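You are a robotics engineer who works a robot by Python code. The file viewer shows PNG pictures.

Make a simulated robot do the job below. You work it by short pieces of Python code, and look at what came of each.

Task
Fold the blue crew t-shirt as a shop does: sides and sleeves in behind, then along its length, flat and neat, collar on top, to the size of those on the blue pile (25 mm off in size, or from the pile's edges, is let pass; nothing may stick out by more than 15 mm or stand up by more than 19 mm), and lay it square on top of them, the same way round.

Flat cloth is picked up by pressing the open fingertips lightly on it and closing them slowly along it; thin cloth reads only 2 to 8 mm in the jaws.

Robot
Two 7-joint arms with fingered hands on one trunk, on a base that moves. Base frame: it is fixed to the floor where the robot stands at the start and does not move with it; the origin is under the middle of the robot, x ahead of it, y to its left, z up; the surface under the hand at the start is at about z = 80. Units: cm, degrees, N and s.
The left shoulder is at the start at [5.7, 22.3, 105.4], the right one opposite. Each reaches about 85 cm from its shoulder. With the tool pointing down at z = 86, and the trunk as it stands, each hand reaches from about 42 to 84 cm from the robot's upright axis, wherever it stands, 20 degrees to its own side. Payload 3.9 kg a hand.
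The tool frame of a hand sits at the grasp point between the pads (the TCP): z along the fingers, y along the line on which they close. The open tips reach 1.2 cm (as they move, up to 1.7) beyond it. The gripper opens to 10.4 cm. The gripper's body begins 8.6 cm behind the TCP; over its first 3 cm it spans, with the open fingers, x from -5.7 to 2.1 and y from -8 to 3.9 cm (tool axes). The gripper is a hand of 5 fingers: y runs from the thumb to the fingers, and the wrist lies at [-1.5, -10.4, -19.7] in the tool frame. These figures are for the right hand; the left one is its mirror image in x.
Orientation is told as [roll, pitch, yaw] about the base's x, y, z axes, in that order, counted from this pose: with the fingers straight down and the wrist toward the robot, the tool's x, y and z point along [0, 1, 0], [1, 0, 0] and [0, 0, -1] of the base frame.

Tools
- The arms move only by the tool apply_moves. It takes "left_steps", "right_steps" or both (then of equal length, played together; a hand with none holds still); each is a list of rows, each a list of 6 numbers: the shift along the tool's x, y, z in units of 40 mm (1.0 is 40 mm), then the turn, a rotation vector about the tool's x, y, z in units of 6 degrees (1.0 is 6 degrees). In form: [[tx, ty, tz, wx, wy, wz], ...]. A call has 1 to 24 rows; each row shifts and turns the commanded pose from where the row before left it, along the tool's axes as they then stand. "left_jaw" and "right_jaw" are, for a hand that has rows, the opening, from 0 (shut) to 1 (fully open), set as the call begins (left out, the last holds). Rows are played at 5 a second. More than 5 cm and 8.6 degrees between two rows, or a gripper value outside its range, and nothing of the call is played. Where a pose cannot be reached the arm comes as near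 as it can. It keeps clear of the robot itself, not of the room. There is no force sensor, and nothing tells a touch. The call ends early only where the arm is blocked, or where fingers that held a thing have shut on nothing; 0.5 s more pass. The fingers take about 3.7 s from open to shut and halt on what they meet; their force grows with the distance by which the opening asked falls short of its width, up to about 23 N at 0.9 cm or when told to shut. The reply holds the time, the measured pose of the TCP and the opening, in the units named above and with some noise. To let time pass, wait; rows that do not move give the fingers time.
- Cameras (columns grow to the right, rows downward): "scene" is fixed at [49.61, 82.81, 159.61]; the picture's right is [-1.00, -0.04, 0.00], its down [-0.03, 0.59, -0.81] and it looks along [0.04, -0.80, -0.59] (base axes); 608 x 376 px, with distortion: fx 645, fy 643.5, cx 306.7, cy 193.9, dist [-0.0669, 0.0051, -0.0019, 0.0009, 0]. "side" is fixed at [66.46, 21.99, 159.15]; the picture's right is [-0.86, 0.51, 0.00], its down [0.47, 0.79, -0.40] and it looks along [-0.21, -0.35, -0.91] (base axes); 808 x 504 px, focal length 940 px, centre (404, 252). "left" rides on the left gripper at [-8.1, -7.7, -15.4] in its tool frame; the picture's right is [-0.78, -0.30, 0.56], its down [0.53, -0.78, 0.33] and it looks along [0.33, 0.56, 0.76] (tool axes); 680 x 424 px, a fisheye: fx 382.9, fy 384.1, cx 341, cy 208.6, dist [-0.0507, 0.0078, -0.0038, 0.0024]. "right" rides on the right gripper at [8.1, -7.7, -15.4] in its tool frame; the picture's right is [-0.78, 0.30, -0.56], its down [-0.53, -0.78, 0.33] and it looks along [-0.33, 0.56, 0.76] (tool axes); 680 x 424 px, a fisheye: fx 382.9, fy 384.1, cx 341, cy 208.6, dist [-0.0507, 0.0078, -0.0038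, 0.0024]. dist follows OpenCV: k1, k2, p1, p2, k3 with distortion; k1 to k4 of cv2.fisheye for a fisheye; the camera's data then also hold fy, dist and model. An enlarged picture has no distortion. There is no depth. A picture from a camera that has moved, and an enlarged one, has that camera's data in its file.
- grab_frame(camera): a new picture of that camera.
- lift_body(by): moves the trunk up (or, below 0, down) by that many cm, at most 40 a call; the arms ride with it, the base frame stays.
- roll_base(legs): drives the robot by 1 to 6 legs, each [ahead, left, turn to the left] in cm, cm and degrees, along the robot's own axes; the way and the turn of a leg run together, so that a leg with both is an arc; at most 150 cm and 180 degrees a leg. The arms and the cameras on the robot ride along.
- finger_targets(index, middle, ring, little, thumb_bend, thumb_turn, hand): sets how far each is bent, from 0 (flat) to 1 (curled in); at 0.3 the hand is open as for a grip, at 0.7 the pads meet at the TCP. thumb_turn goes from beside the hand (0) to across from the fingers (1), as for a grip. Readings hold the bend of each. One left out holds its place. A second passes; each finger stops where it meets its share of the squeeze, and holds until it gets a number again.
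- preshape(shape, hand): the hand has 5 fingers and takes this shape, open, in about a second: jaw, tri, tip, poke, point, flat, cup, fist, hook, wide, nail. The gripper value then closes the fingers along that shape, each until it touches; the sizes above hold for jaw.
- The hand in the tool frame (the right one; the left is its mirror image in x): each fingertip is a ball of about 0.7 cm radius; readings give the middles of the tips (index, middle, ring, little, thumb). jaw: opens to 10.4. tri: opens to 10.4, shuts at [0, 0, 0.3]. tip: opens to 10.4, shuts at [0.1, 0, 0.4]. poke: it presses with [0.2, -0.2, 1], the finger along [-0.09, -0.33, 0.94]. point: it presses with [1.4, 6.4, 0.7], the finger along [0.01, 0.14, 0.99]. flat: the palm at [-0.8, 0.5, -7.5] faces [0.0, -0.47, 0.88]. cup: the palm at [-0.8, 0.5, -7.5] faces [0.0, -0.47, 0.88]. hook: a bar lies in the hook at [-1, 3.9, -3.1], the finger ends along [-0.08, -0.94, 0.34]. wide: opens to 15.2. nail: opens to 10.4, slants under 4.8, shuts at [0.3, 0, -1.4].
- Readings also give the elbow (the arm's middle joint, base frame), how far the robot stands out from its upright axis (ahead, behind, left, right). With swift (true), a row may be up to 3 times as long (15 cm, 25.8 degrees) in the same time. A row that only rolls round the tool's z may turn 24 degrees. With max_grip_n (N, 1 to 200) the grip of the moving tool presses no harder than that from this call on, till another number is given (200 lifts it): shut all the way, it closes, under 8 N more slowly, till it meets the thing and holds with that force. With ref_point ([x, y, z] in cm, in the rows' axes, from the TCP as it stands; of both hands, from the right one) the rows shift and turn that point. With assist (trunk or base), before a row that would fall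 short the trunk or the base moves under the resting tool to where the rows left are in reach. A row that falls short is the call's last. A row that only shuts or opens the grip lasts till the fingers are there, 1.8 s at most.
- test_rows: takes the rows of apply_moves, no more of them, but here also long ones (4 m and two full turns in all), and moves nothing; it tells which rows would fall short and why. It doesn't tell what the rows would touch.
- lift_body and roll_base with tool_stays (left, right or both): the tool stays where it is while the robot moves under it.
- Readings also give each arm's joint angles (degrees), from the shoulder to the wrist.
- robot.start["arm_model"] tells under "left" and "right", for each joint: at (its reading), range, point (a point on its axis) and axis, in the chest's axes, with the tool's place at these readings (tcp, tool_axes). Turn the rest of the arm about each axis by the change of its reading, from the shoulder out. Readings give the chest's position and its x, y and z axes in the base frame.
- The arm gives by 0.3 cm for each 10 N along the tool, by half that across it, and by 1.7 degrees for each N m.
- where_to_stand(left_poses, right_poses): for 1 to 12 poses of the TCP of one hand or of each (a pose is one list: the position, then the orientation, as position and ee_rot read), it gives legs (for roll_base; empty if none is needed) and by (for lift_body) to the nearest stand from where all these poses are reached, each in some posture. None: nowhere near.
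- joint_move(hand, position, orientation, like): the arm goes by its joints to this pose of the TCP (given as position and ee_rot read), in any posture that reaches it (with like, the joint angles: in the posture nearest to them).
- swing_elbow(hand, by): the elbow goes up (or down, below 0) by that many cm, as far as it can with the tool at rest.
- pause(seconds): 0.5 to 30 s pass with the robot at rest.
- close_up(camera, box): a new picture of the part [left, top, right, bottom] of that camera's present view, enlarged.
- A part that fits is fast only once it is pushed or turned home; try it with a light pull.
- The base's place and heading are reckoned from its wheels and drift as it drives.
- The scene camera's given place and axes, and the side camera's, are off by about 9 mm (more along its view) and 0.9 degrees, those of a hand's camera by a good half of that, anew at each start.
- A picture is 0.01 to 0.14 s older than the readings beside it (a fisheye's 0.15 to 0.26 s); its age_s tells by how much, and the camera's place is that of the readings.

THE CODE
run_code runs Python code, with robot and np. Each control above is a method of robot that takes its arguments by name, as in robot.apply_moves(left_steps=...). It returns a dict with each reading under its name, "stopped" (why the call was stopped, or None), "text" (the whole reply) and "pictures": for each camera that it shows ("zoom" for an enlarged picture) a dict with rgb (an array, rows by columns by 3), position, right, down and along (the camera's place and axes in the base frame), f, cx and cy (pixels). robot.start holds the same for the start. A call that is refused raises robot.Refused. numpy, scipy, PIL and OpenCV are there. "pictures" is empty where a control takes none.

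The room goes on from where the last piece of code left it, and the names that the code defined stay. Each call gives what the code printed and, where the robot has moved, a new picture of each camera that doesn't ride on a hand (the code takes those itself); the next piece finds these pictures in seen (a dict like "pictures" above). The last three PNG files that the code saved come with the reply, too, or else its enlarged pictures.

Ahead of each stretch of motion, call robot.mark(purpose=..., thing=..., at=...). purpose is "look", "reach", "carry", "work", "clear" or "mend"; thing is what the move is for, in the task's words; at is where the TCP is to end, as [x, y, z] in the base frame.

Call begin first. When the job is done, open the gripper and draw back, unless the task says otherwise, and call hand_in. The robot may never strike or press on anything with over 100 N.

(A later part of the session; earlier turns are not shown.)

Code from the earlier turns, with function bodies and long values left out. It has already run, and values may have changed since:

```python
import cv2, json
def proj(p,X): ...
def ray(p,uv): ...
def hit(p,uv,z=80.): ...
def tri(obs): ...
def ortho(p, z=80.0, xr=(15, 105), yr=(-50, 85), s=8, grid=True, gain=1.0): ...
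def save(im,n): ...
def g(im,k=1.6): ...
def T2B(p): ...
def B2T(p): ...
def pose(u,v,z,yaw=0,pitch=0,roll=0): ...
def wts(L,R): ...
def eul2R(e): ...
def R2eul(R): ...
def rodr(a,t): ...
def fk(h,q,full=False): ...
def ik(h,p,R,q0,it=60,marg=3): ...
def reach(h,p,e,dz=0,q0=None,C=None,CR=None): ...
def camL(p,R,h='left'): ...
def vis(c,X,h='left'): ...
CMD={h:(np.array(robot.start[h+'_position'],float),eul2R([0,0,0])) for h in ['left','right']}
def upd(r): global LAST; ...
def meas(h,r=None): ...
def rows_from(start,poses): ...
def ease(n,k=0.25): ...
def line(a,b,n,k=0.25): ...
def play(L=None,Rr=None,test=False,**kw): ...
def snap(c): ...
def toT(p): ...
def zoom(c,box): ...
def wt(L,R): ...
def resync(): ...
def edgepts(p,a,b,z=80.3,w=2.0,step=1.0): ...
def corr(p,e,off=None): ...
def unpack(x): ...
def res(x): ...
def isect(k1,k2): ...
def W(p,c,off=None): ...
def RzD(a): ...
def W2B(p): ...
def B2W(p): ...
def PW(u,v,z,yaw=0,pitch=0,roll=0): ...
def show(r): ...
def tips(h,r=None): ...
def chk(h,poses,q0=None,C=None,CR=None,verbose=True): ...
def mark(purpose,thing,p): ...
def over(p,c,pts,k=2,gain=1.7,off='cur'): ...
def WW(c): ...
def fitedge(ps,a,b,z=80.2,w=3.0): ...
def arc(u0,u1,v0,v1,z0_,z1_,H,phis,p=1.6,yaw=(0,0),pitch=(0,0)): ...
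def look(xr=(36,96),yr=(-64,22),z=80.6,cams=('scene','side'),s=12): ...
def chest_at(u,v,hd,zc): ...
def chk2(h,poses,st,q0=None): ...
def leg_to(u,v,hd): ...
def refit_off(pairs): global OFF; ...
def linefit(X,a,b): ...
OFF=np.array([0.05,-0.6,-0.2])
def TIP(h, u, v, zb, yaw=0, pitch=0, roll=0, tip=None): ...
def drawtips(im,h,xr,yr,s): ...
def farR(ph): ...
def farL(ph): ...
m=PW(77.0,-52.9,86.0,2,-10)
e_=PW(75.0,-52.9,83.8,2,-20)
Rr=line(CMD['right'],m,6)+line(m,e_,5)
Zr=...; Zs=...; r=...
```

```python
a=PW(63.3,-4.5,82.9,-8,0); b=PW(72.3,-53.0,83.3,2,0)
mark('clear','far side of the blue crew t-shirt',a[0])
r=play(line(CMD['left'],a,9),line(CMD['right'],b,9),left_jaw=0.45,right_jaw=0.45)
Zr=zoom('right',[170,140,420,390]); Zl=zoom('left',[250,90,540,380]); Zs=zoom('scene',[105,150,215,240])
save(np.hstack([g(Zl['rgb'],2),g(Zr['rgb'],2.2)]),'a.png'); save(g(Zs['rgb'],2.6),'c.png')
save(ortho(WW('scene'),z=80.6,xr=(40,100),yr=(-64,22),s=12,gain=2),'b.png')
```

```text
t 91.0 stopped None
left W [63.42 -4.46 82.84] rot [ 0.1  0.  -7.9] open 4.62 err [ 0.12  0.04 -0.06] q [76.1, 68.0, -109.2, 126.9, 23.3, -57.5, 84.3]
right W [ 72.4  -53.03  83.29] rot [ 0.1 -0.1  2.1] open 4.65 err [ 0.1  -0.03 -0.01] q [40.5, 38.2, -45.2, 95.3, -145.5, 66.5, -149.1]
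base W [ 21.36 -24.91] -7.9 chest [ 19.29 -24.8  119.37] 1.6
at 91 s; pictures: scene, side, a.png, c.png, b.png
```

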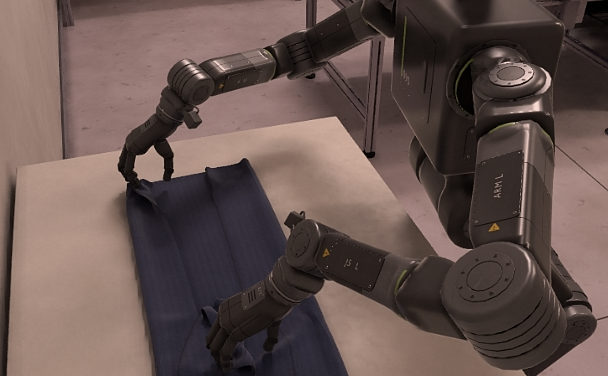

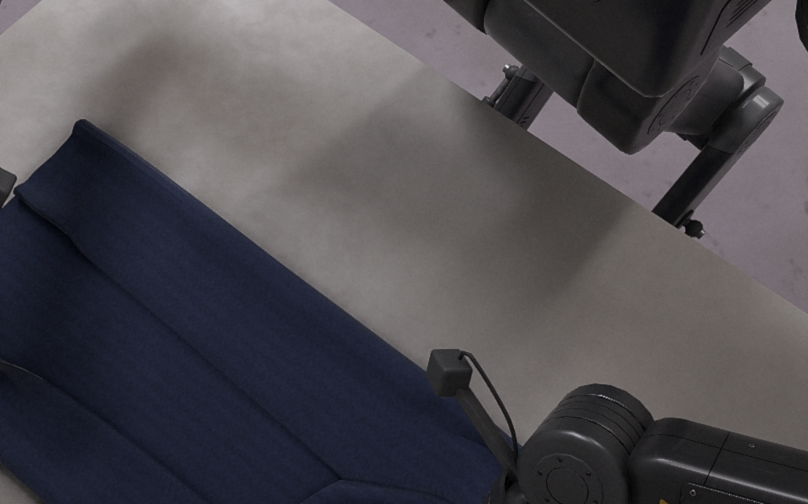

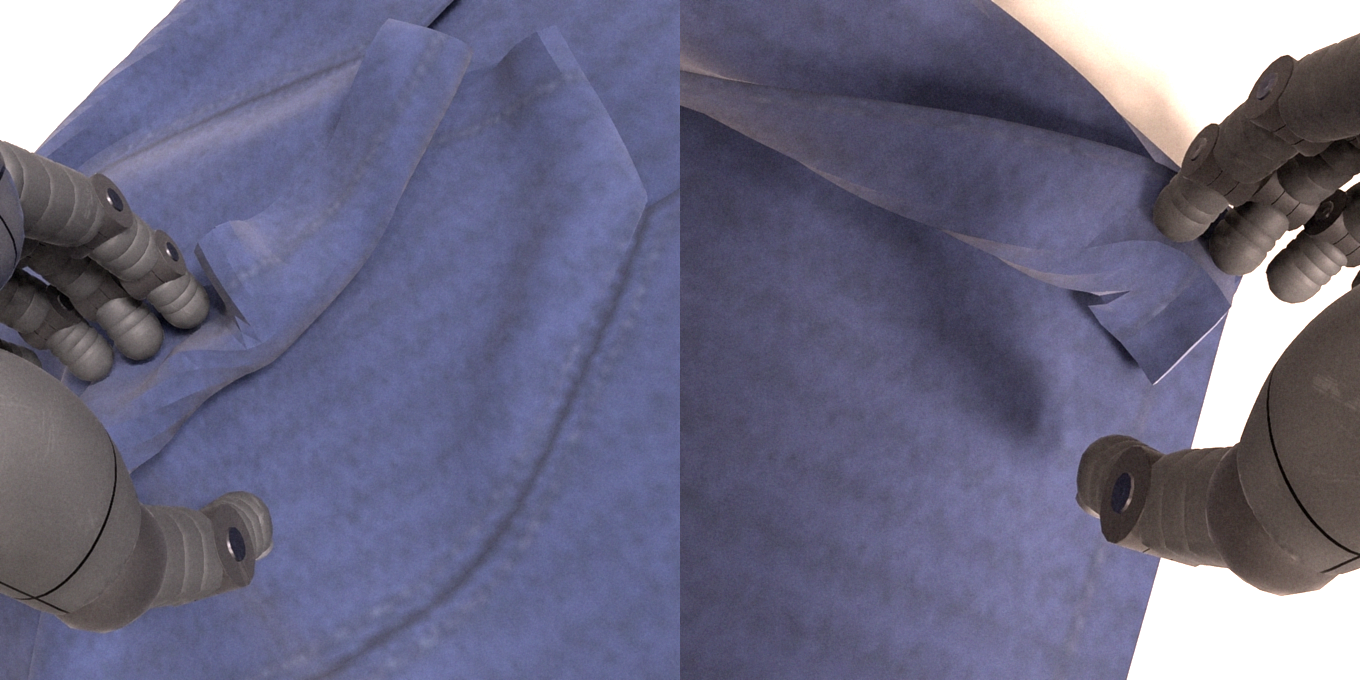

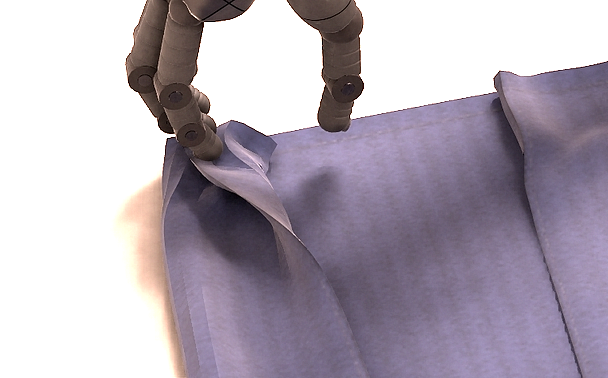

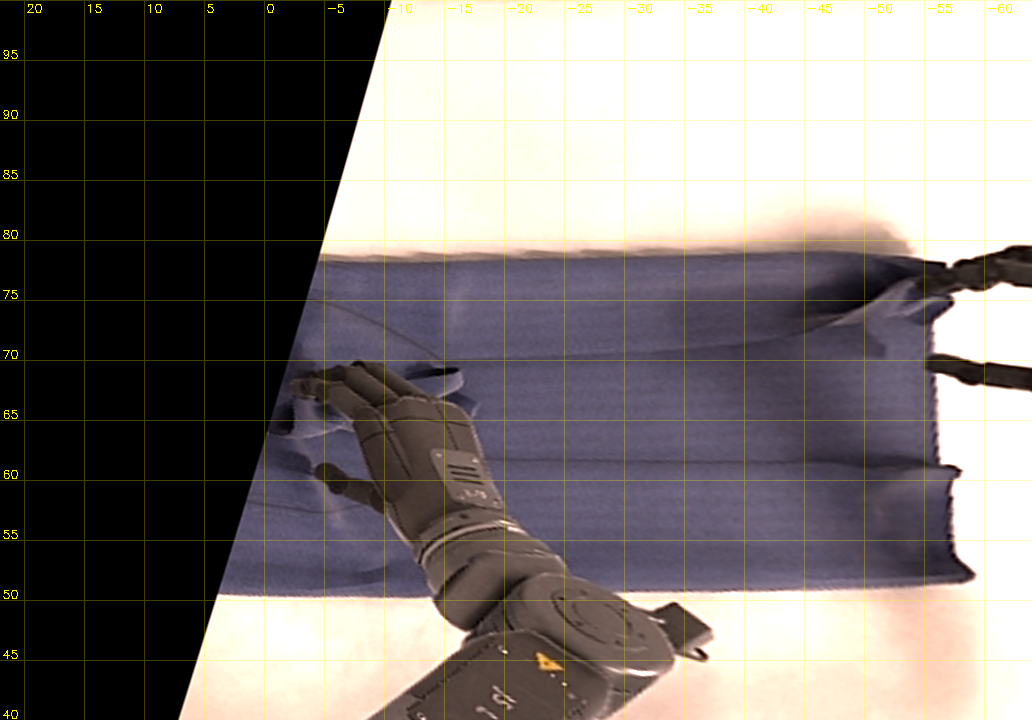

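```python
tl=tips('left')[1]; tr=tips('right')[1]; print(tl,tr)
a1=TIP('left',tl[0]+0.3,tl[1]-0.4,81.1,-10,12); a2=TIP('left',57.8,tl[1]-0.4,81.1,-20,14); a3=TIP('left',57.3,tl[1],86.5,-20,14)
b1=TIP('right',tr[0]+0.3,tr[1]+0.6,80.85,2,12); b2=TIP('right',68,tr[1]+0.6,80.85,2,12); b3=TIP('right',67,tr[1]+0.6,86.5,2,8)
L=line(CMD['left'],a1,4)+line(a1,a2,14,0.15)+line(a2,a3,4); Rr=line(CMD['right'],b1,4)+line(b1,b2,14,0.15)+line(b2,b3,4)
e1,_=chk('left',L,verbose=False); e2,_=chk('right',Rr,verbose=False); print(e1,e2)
if max(e1,e2)<0.3:
    mark('work','smooth the far cuff and hem corner',a3[0])
    r=play(L,Rr)
    wl=snap('left'); wr=snap('right')
    save(np.vstack([g(wl['rgb'],1.8),g(wr['rgb'],1.9)]),'a.png')
    Zs=zoom('scene',[105,150,265,240]); save(g(Zs['rgb'],2.6),'c.png')
    save(ortho(WW('scene'),z=80.6,xr=(40,100),yr=(-64,22),s=12,gain=2),'b.png')
```

```text
[66.6  -3.73 82.45] [ 75.52 -54.04  82.85]
0.0 0.0
t 96.0 stopped None
left W [54.22 -3.83 88.23] rot [ -0.2  14.1 -19.9] open 4.71 err [ 0.01  0.01 -0.09] q [87.1, 77.3, -109.0, 139.9, 50.8, -63.1, 60.3]
right W [ 64.09 -52.5   88.1 ] rot [-0.2  7.9  2. ] open 4.68 err [ 0.11 -0.08  0.04] q [41.0, 46.1, -44.1, 112.6, -137.1, 82.6, -142.6]
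base W [ 21.36 -24.91] -7.9 chest [ 19.23 -24.81 119.34] 1.5
at 96 s; pictures: scene, side, a.png, c.png, b.png
```

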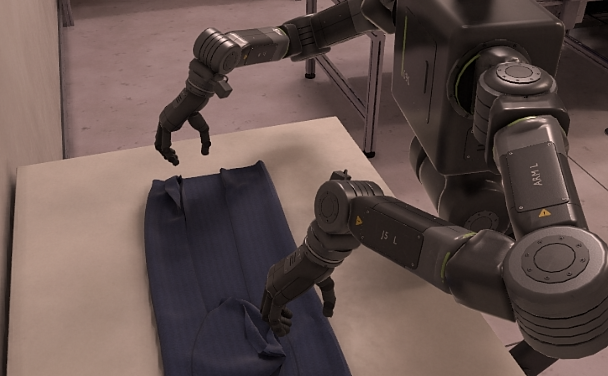

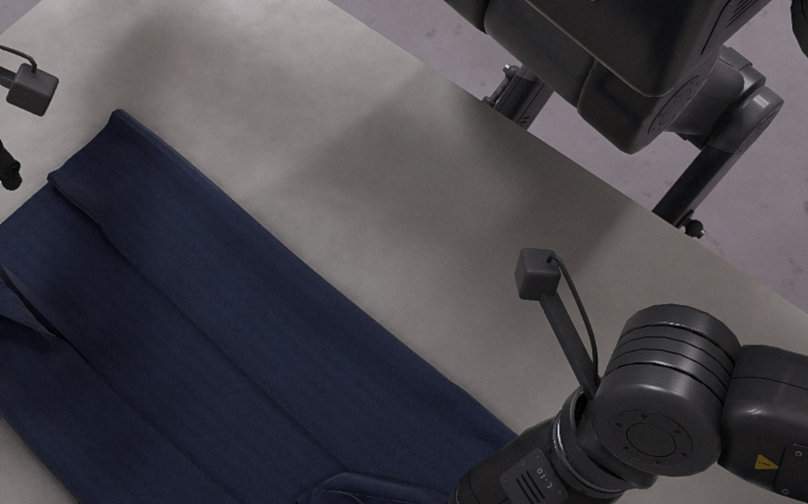

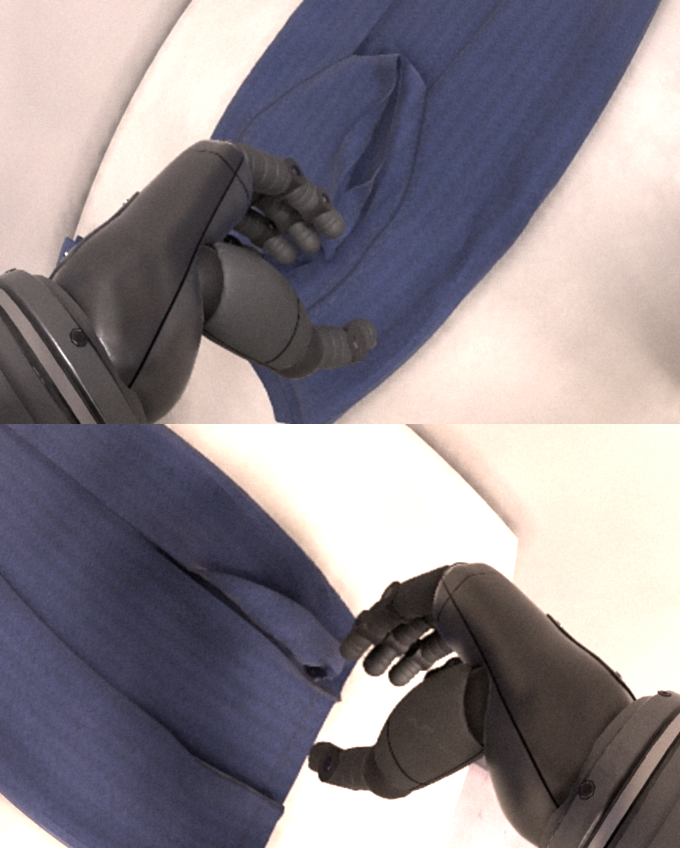

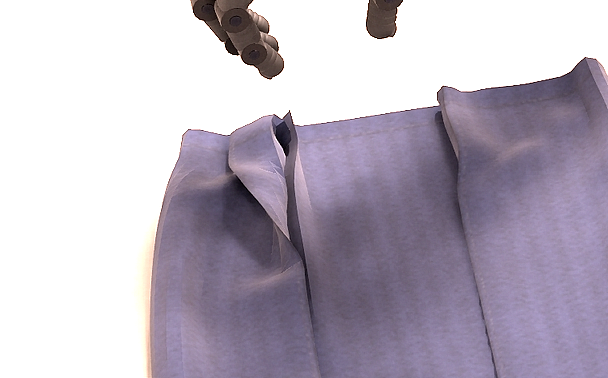

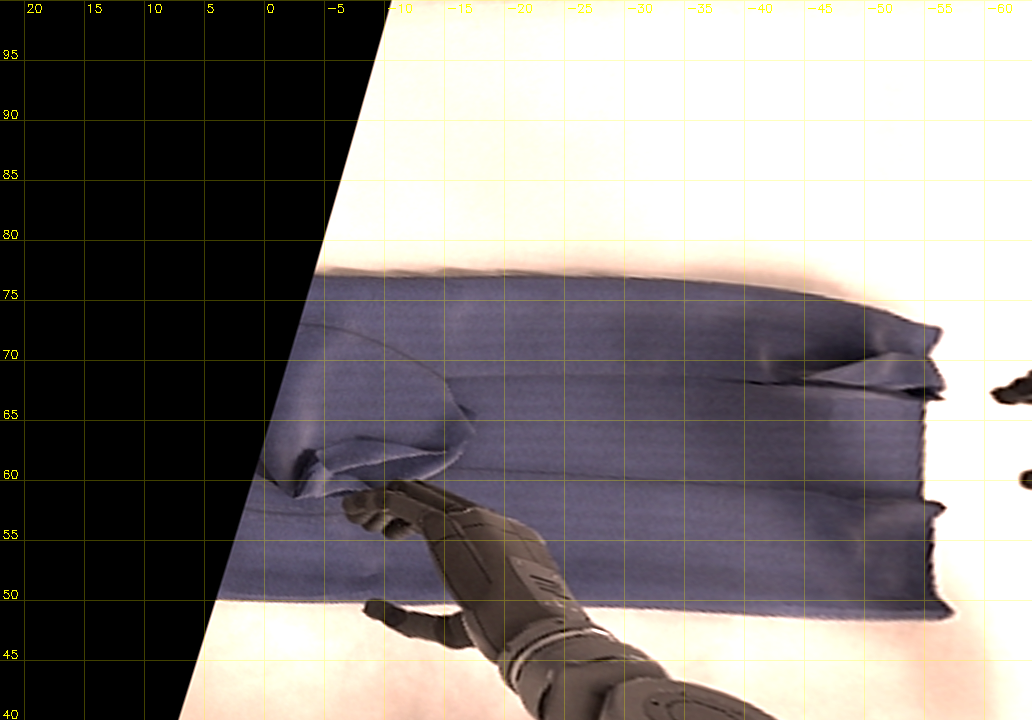

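```python
Zr=zoom('right',[160,100,380,320]); Zl=zoom('left',[230,30,480,280]); Zs=zoom('scene',[135,165,205,235]); Zs2=zoom('scene',[170,285,320,376]); Zd=zoom('side',[0,220,160,400])
save(np.hstack([g(Zl['rgb'],2),g(Zr['rgb'],2.2)]),'a.png'); save(np.hstack([g(Zs['rgb'],2.6),g(Zs2['rgb'],2.6)]),'b.png'); save(g(Zd['rgb'],2.6),'c.png')
```

```text
at 96 s; pictures: a.png, b.png, c.png
```

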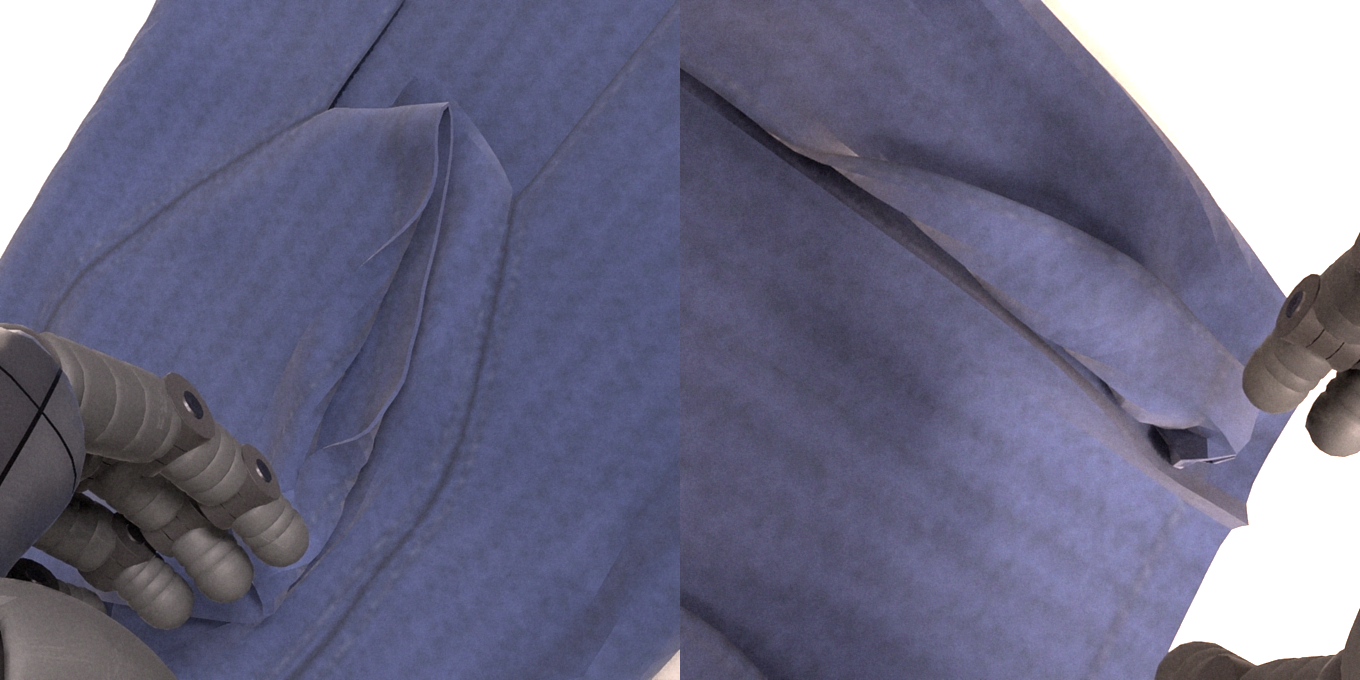

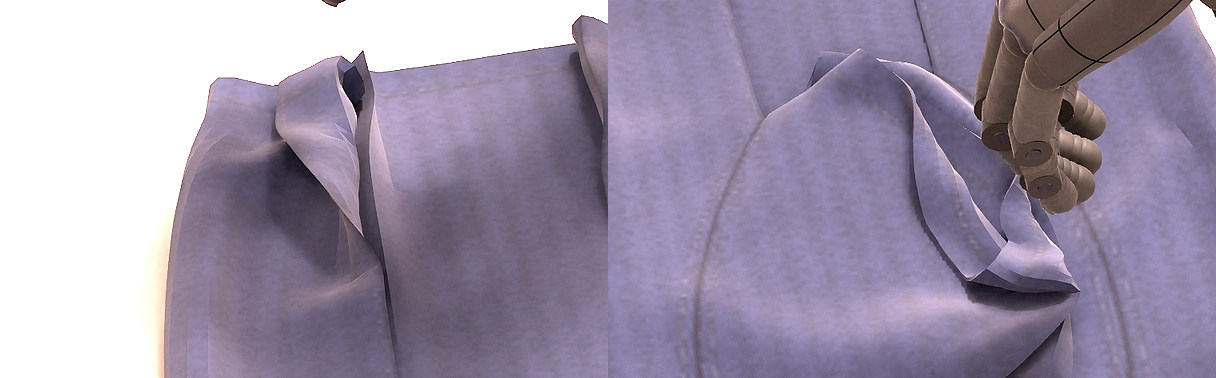

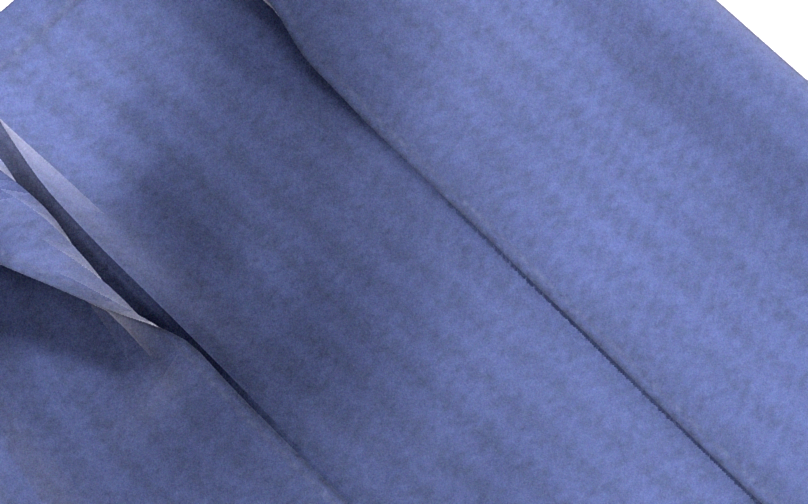

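```python
def TWO(h,pin,u,v,zf,zt,D,yaw):
    # fingers' ball bottom at zf, thumb's at zt, centres D apart; pin='f' or 't' stands at (u,v)
    sg=1 if h=='left' else -1
    f=np.array([0.25*sg,D/2-0.05,0.39]); t=np.array([0,-D/2-0.05,0.31])
    pitch=np.degrees(np.arcsin(((zt-zf)-0.08)/D))
    return TIP(h,u,v,zf if pin=='f' else zt,yaw,pitch,tip=f if pin=='f' else t)
def up(P_,dz): return (P_[0]+[0,0,dz],P_[1])
a1=TWO('left','f',67.6,-4.4,80.68,80.97,3.15,-8)
b1=TWO('right','t',63.6,-51.3,80.42,80.12,8.5,0)
L=line(CMD['left'],up(a1,3),7)+line(up(a1,3),a1,5); Rr=line(CMD['right'],up(b1,3),7)+line(up(b1,3),b1,5)
e1,_=chk('left',L,verbose=False); e2,_=chk('right',Rr,verbose=False); print(e1,e2)
mark('mend','far sleeve tip and far hem corner',a1[0])
r=play(L,Rr,left_jaw=0.165,right_jaw=0.68)
for h in ['left','right']: print(tips(h)[[0,1,2,4]])
Zr=zoom('right',[170,140,420,390]); Zl=zoom('left',[250,140,500,390]); Zs=zoom('scene',[135,150,225,235]); Zs2=zoom('scene',[170,285,320,376])
save(np.hstack([g(Zl['rgb'],2),g(Zr['rgb'],2.2)]),'a.png'); save(np.hstack([g(Zs['rgb'],2.6),g(Zs2['rgb'],2.6)]),'b.png')
```

```text
0.0 0.0
t 98.8 stopped None
left W [66.16 -4.47 81.8 ] rot [ 0.2  3.7 -7.9] open 1.71 err [ 0.07 -0.03 -0.07] q [79.1, 63.8, -110.3, 118.8, 32.3, -54.1, 79.2]
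right W [ 68.01 -51.37  81.45] rot [ 0.3 -2.5  0.3] open 7.1 err [ 0.12 -0.06  0.13] q [32.9, 41.7, -46.4, 105.3, -153.8, 65.2, -139.3]
base W [ 21.36 -24.91] -7.9 chest [ 19.22 -24.78 119.47] 1.5
[[67.59 -5.25 81.36]
 [67.82 -3.59 81.42]
 [68.1  -2.03 81.76]
 [64.5  -4.28 81.63]]
[[ 72.27 -50.7   81.2 ]
 [ 72.3  -52.46  81.25]
 [ 72.27 -54.03  81.59]
 [ 63.69 -51.3   80.95]]
at 99 s; pictures: scene, side, a.png, b.png
```

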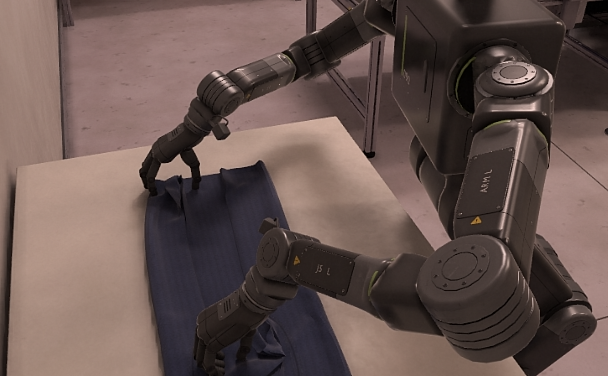

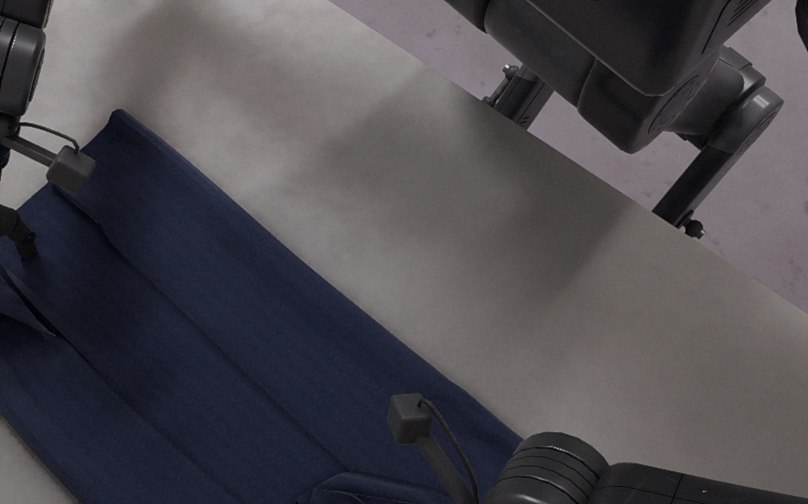

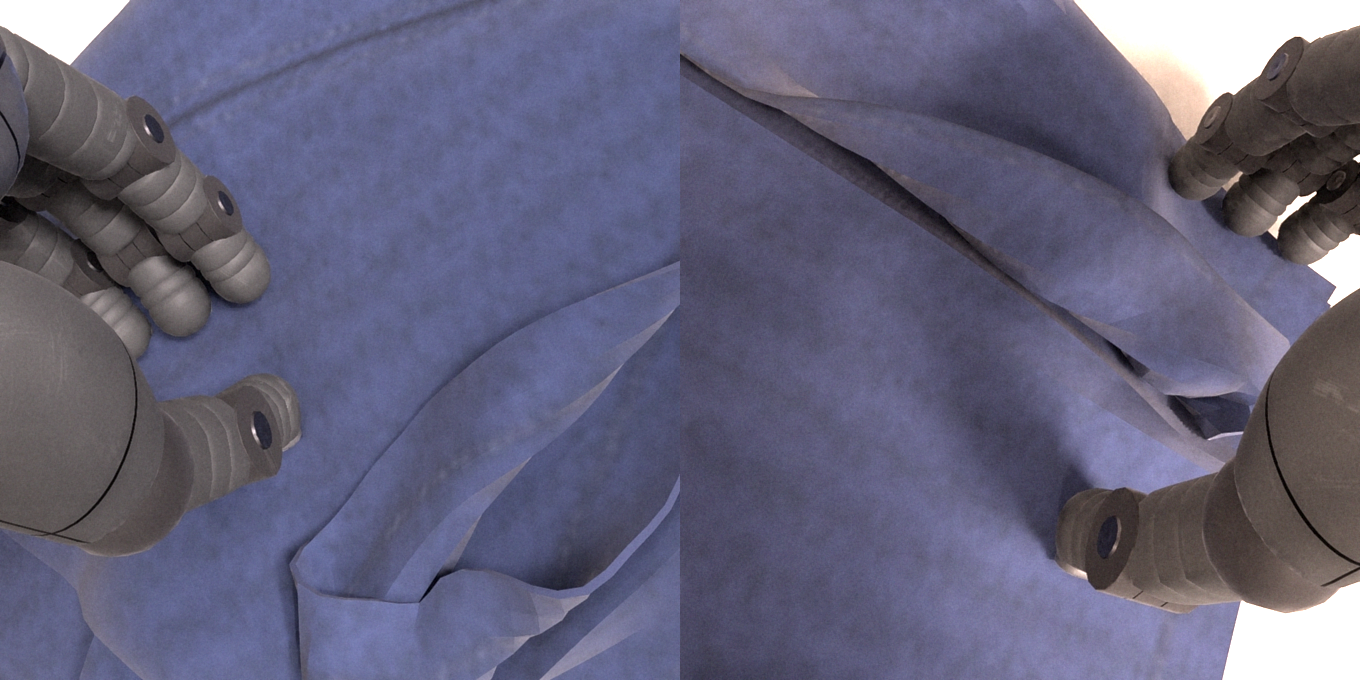

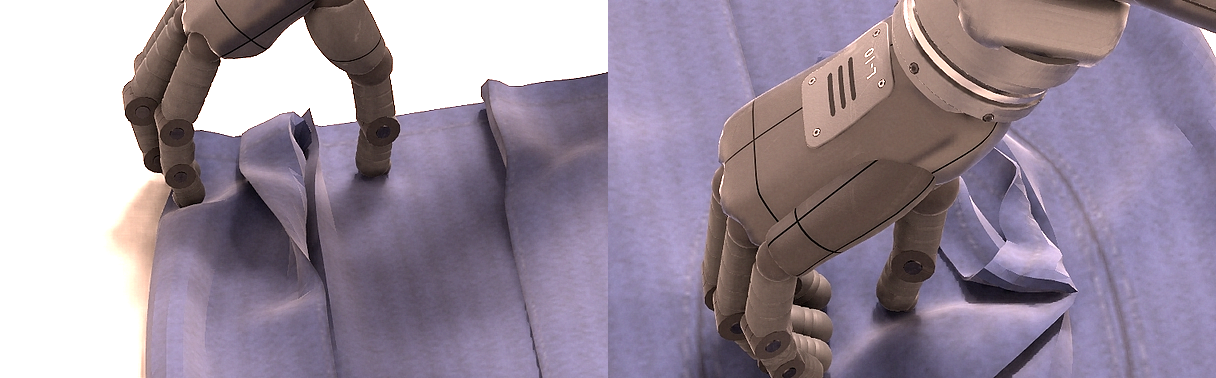

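```python
wl=WW('left')
save(drawtips(ortho(wl,z=81.2,xr=(52,74),yr=(-19,4),s=36,gain=2),'left',(52,74),(-19,4),36),'a.png')
X,e=tri([(W(Zl,'left',OFF),(293,562)),(W(Zs2,'scene'),(968-608,279))]); print('corner',X,e)
X,e=tri([(W(Zl,'left',OFF),(422,602)),(W(Zs2,'scene'),(1006-608,244))]); print('pt',X,e)
print(hit(W(Zs2,'scene'),[(1078-608,291)],81.5))
```

```text
corner [62.21 -3.45 81.41] [0.32, 0.32]
pt [60.38 -5.15 80.91] [0.23, 0.23]
[[58.68 -1.71 81.5 ]]
at 99 s; pictures: a.png
```

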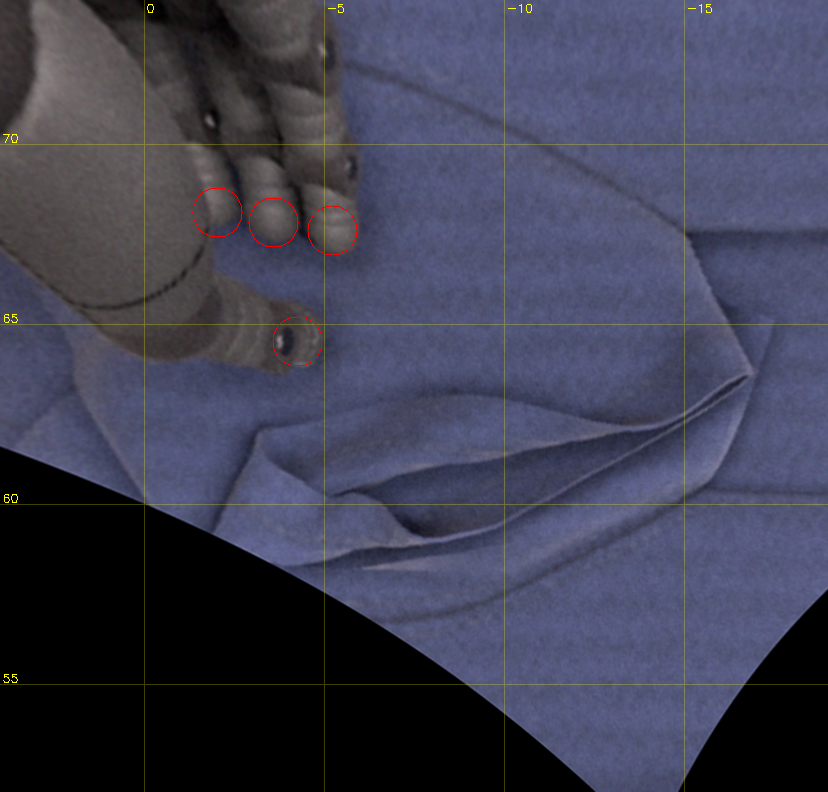

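```python
def spread(h,pin,u,v,zf,zt,D0,D1,yaw,n,rate=0.56):
    return [TWO(h,pin,u,v,zf,zt,min(D1,D0+rate*(i+1)),yaw) for i in range(n)]
r=play(line(CMD['left'],TWO('left','f',67.6,-4.4,80.5,80.88,3.15,-7),2),None)
L=spread('left','f',67.6,-4.4,80.5,80.88,3.15,11.85,-7,17); Rr=spread('right','t',63.6,-51.3,80.40,80.12,8.55,11.85,0,17)
r=play(L,Rr,left_jaw=1.0,right_jaw=1.0)
for h in ['left','right']: print(tips(h)[[0,1,2,4]])
Zr=zoom('right',[170,120,450,400]); Zl=zoom('left',[240,130,530,420]); Zs=zoom('scene',[120,150,225,235]); Zs2=zoom('scene',[170,285,320,376])
save(np.hstack([g(Zl['rgb'],2),g(Zr['rgb'],2.2)]),'a.png'); save(np.hstack([g(Zs['rgb'],2.6),g(Zs2['rgb'],2.6)]),'b.png')
save(ortho(WW('scene'),z=80.6,xr=(40,90),yr=(-64,10),s=14,gain=2),'c.png')
```

```text
t 99.9 stopped None
left W [66.19 -4.49 81.76] rot [-0.1  5.5 -7.1] open 1.58 err [ 0.09 -0.02  0.03] q [79.7, 63.2, -110.1, 117.9, 35.5, -54.5, 78.1]
right W [ 68.02 -51.39  81.43] rot [ 0.3 -2.5  0.3] open 7.13 err [ 0.14 -0.09  0.11] q [32.9, 41.7, -46.4, 105.3, -153.8, 65.2, -139.3]
base W [ 21.36 -24.91] -7.9 chest [ 19.22 -24.8  119.47] 1.5
t 103.5 stopped None
left W [61.9  -3.94 81.69] rot [ 0.2  1.4 -7.2] open 9.83 err [ 0.15 -0.   -0.05] q [74.3, 68.6, -110.0, 127.6, 21.8, -57.9, 85.7]
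right W [ 69.67 -51.36  81.42] rot [ 0.3 -1.7  0.3] open 10.11 err [ 0.11 -0.06  0.11] q [35.6, 39.6, -47.1, 101.3, -152.1, 65.3, -141.1]
base W [ 21.36 -24.91] -7.9 chest [ 19.23 -24.81 119.46] 1.5
[[67.66 -5.19 81.23]
 [67.94 -3.62 81.1 ]
 [68.2  -1.96 81.52]
 [55.92 -3.17 81.78]]
[[ 75.48 -50.74  81.32]
 [ 75.53 -52.43  81.24]
 [ 75.63 -54.13  81.53]
 [ 63.77 -51.38  81.02]]
at 104 s; pictures: scene, side, a.png, b.png, c.png
```

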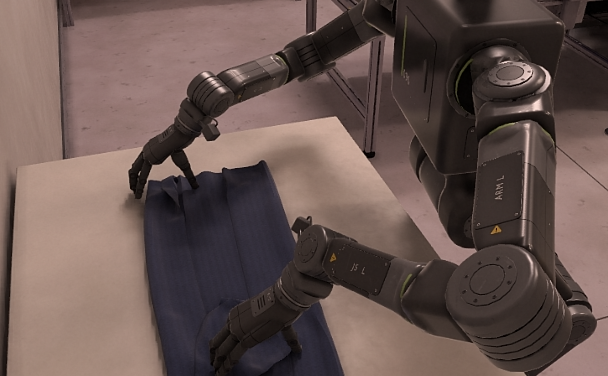

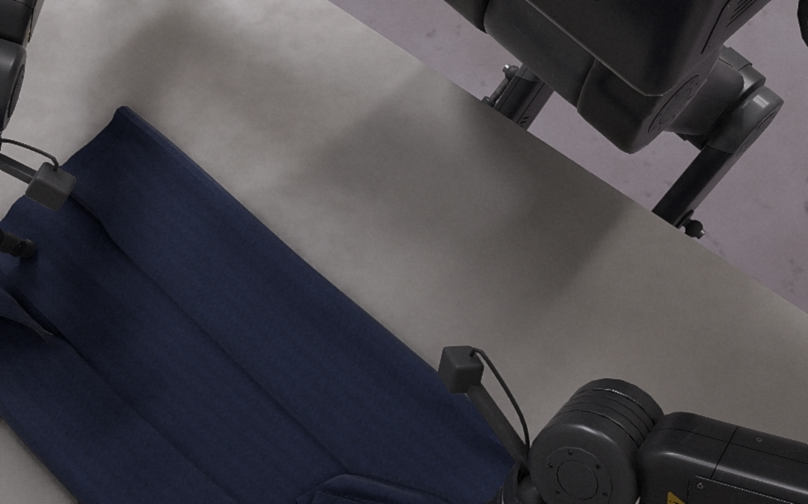

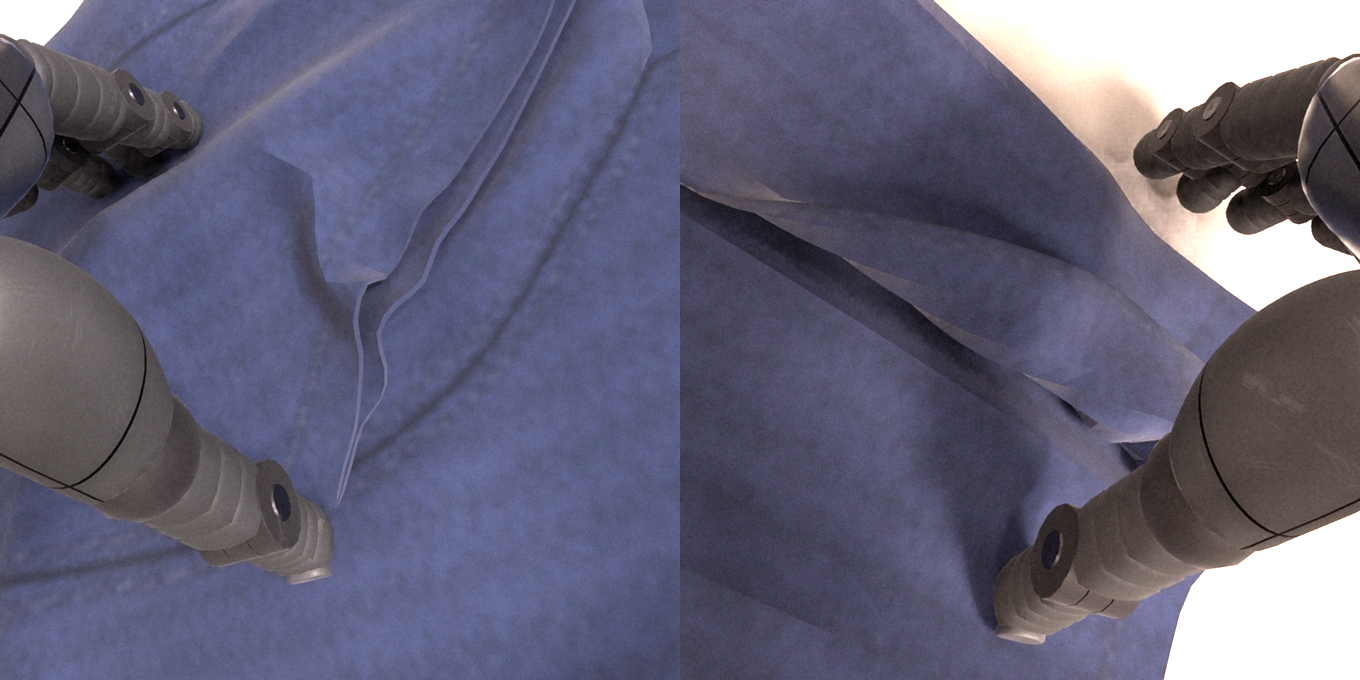

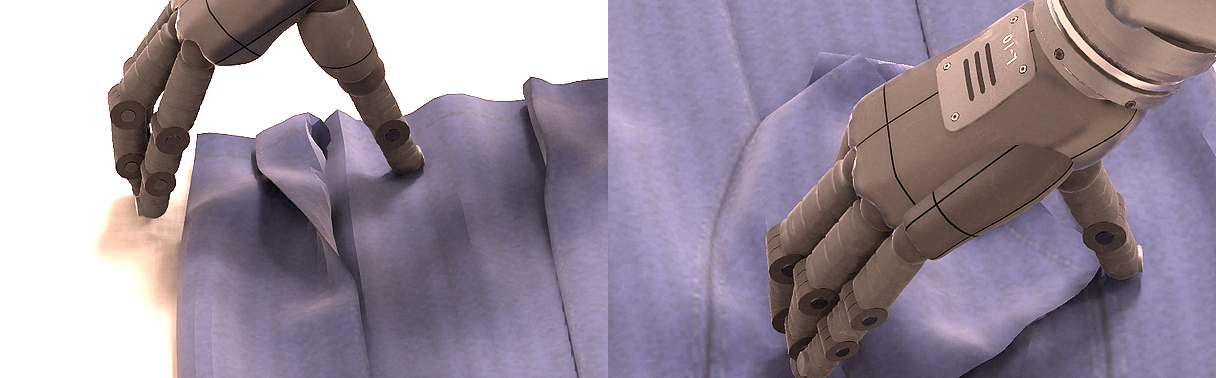

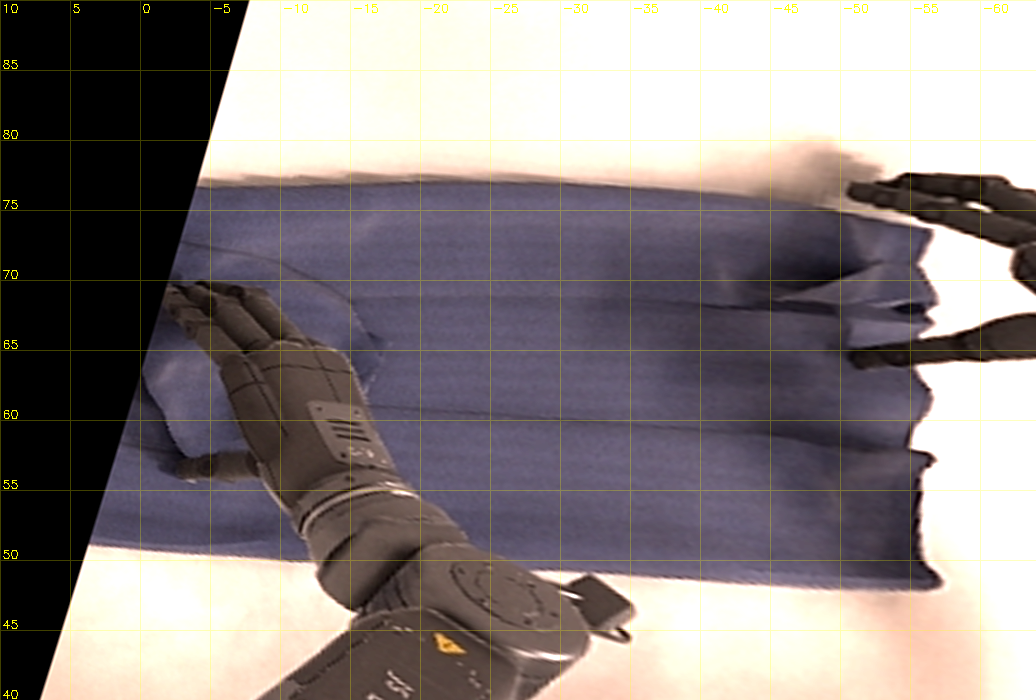

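```python
a1=PW(58,5,99,12,8); b0=up(CMD['right'],6)
L=line(CMD['left'],up(CMD['left'],3),3)+line(up(CMD['left'],3),a1,8); Rr=line(CMD['right'],b0,11)
e1,_=chk('left',L,verbose=False); print(e1)
mark('clear','blue crew t-shirt',a1[0])
r=play(L,Rr,left_jaw=0.42,right_jaw=0.42)
wl=WW('left')
save(cv2.resize(g(wl['rgb'],1.8),None,fx=2,fy=2,interpolation=cv2.INTER_CUBIC),'a.png')
save(ortho(wl,z=80.6,xr=(40,90),yr=(-30,28),s=18,gain=1.9),'b.png')
save(ortho(WW('scene'),z=80.6,xr=(40,90),yr=(-64,10),s=14,gain=2),'c.png')
```

```text
0.0
t 106.8 stopped None
left W [58.08  5.01 98.9 ] rot [ 0.   8.2 11.8] open 4.4 err [ 0.08  0.01 -0.1 ] q [94.2, 90.9, -91.0, 139.7, 64.2, -80.9, 70.4]
right W [ 69.62 -51.33  87.4 ] rot [ 0.3 -1.7  0.3] open 4.4 err [ 0.06 -0.03  0.09] q [40.4, 41.0, -44.6, 106.8, -147.2, 73.7, -141.4]
base W [ 21.36 -24.91] -7.9 chest [ 19.2  -24.76 119.36] 1.5
at 107 s; pictures: scene, side, a.png, b.png, c.png
```

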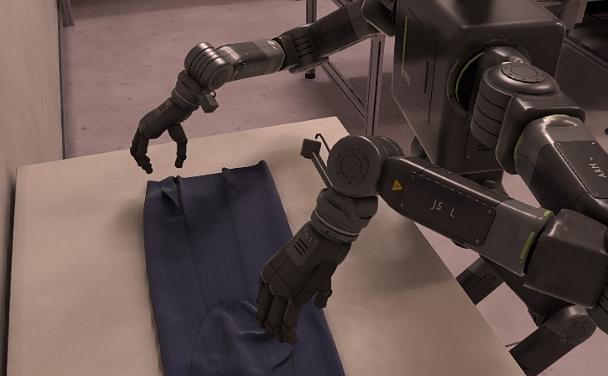

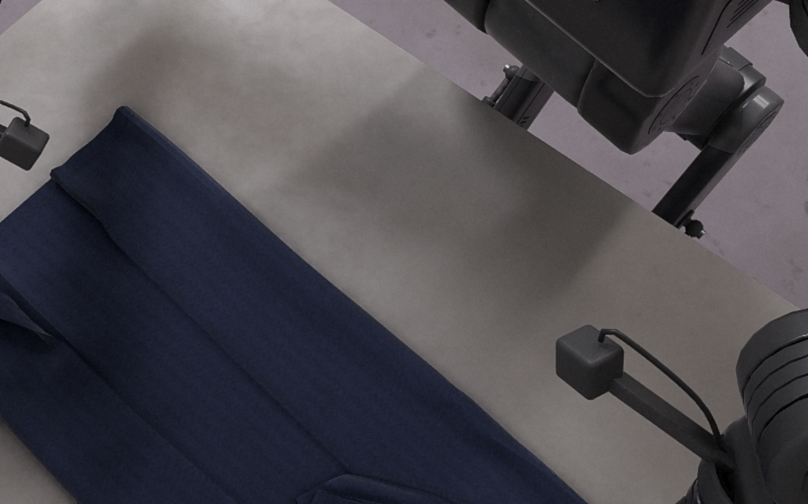

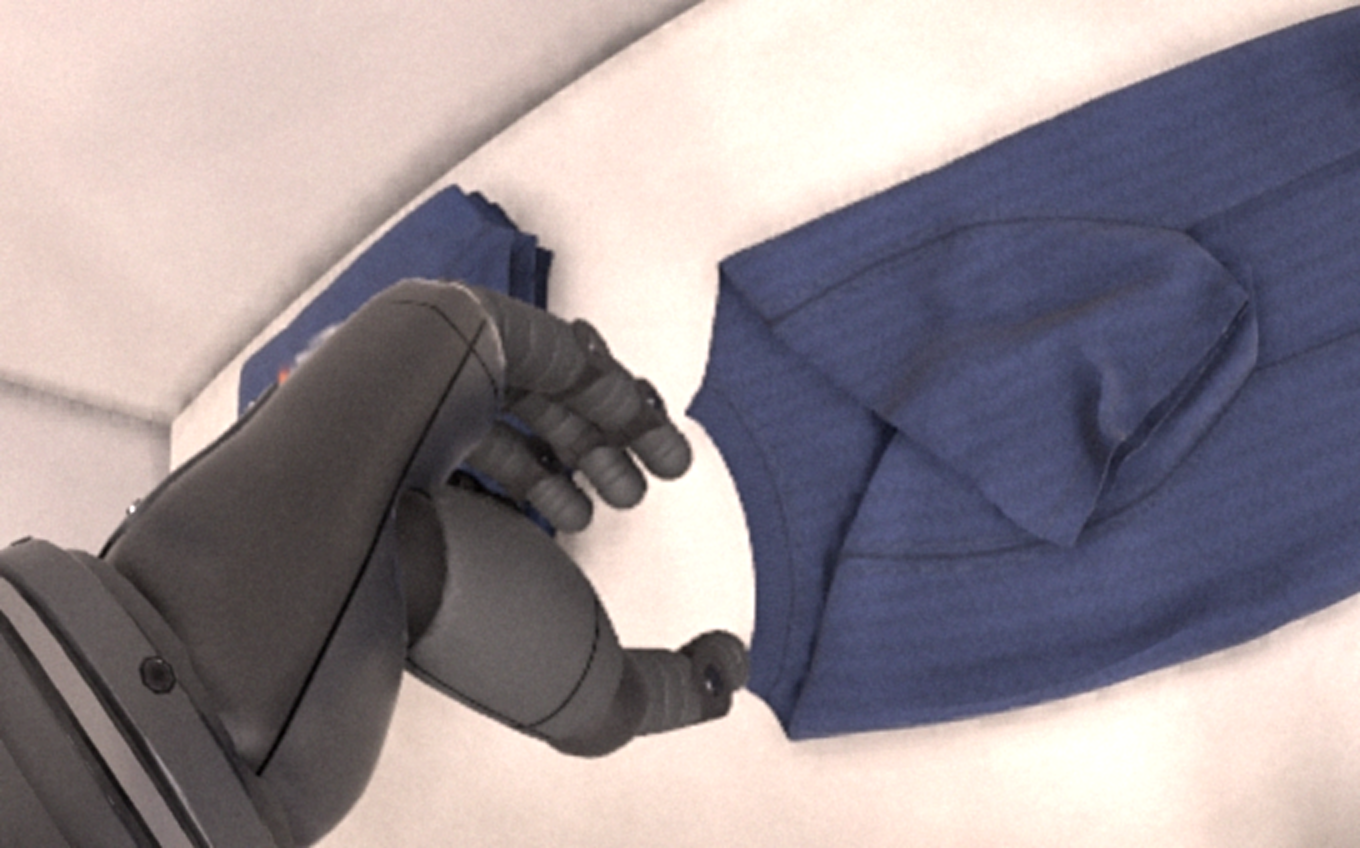

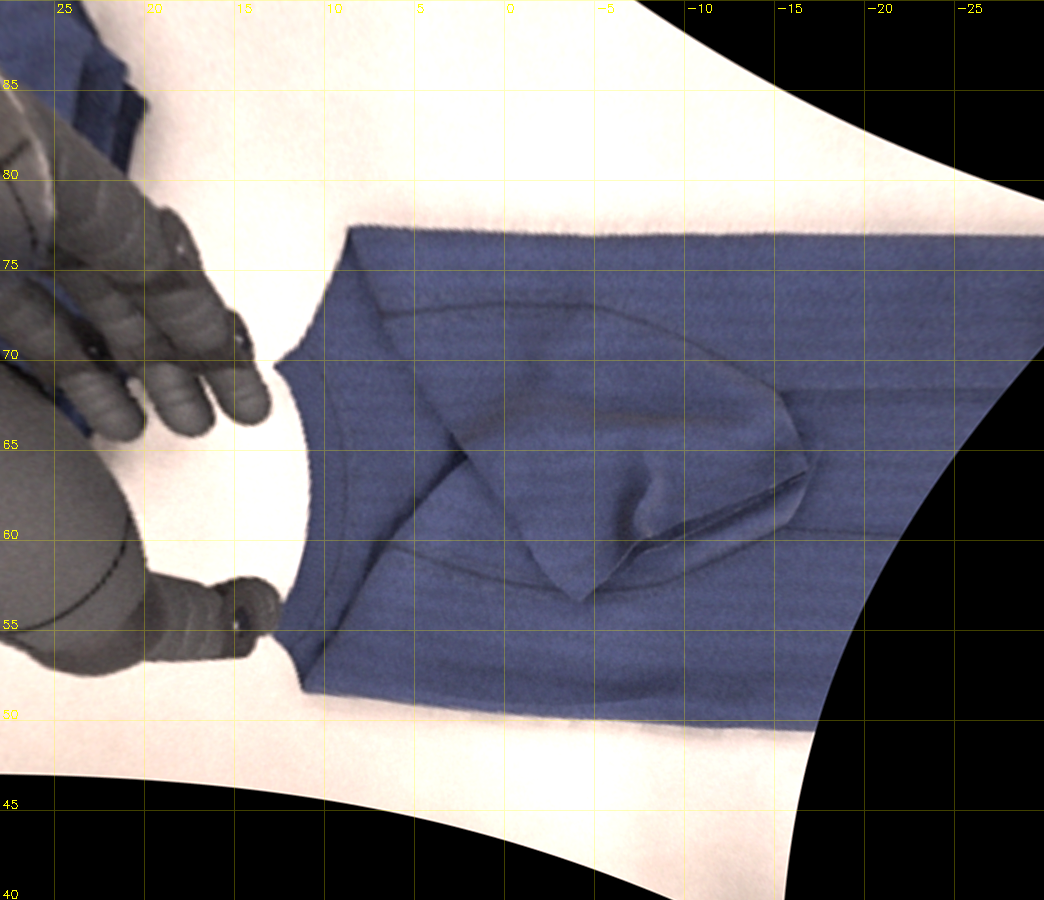

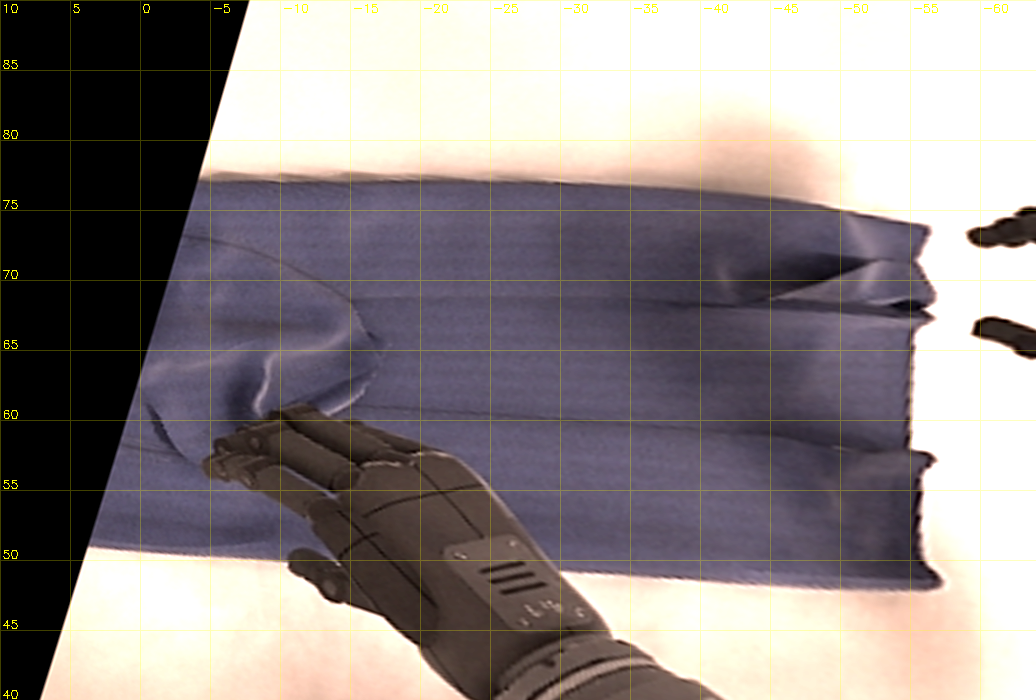

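```python
for yaw,pt in [(-20,20),(-30,20),(-40,18)]:
    a0=TIP('left',57,4.5,83,yaw,pt); a1=TIP('left',57,4.5,80.48,yaw,pt); a2=TIP('left',53,4.7,80.48,yaw,pt)
    L=line(CMD['left'],a0,8)+line(a0,a1,4)+line(a1,a2,9)
    e1,q=chk('left',L,verbose=False); print(yaw,e1,q)
    if e1<0.15: break
if e1<0.15:
    mark('mend','near crease at the shoulder',a2[0])
    r=play(L,None); print(tips('left'))
    wl=WW('left')
    save(cv2.resize(g(wl['rgb'],1.8),None,fx=2,fy=2,interpolation=cv2.INTER_CUBIC),'a.png')
    save(ortho(wl,z=80.6,xr=(40,90),yr=(-30,28),s=18,gain=1.9),'b.png')
    save(ortho(WW('scene'),z=80.6,xr=(40,90),yr=(-64,10),s=14,gain=2),'c.png')
```

```text
-20 0.0 [  75.18   90.19 -109.69  134.4    50.    -52.39   44.89]
t 111.5 stopped None
left W [50.32  4.55 82.43] rot [ -0.   19.8 -19.8] open 4.4 err [ 0.17 -0.02 -0.08] q [75.2, 90.1, -110.2, 134.3, 49.1, -52.0, 45.7]
right W [ 69.62 -51.34  87.4 ] rot [ 0.3 -1.7  0.3] open 4.4 err [ 0.05 -0.04  0.09] q [40.2, 41.0, -44.7, 106.7, -147.3, 73.4, -141.5]
base W [ 21.36 -24.91] -7.9 chest [ 19.18 -24.78 119.53] 1.5
[[52.55  3.11 81.04]
 [53.17  4.69 81.11]
 [53.99  6.24 81.41]
 [54.96  7.39 82.47]
 [47.63  5.51 83.14]]
at 111 s; pictures: scene, side, a.png, b.png, c.png
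```

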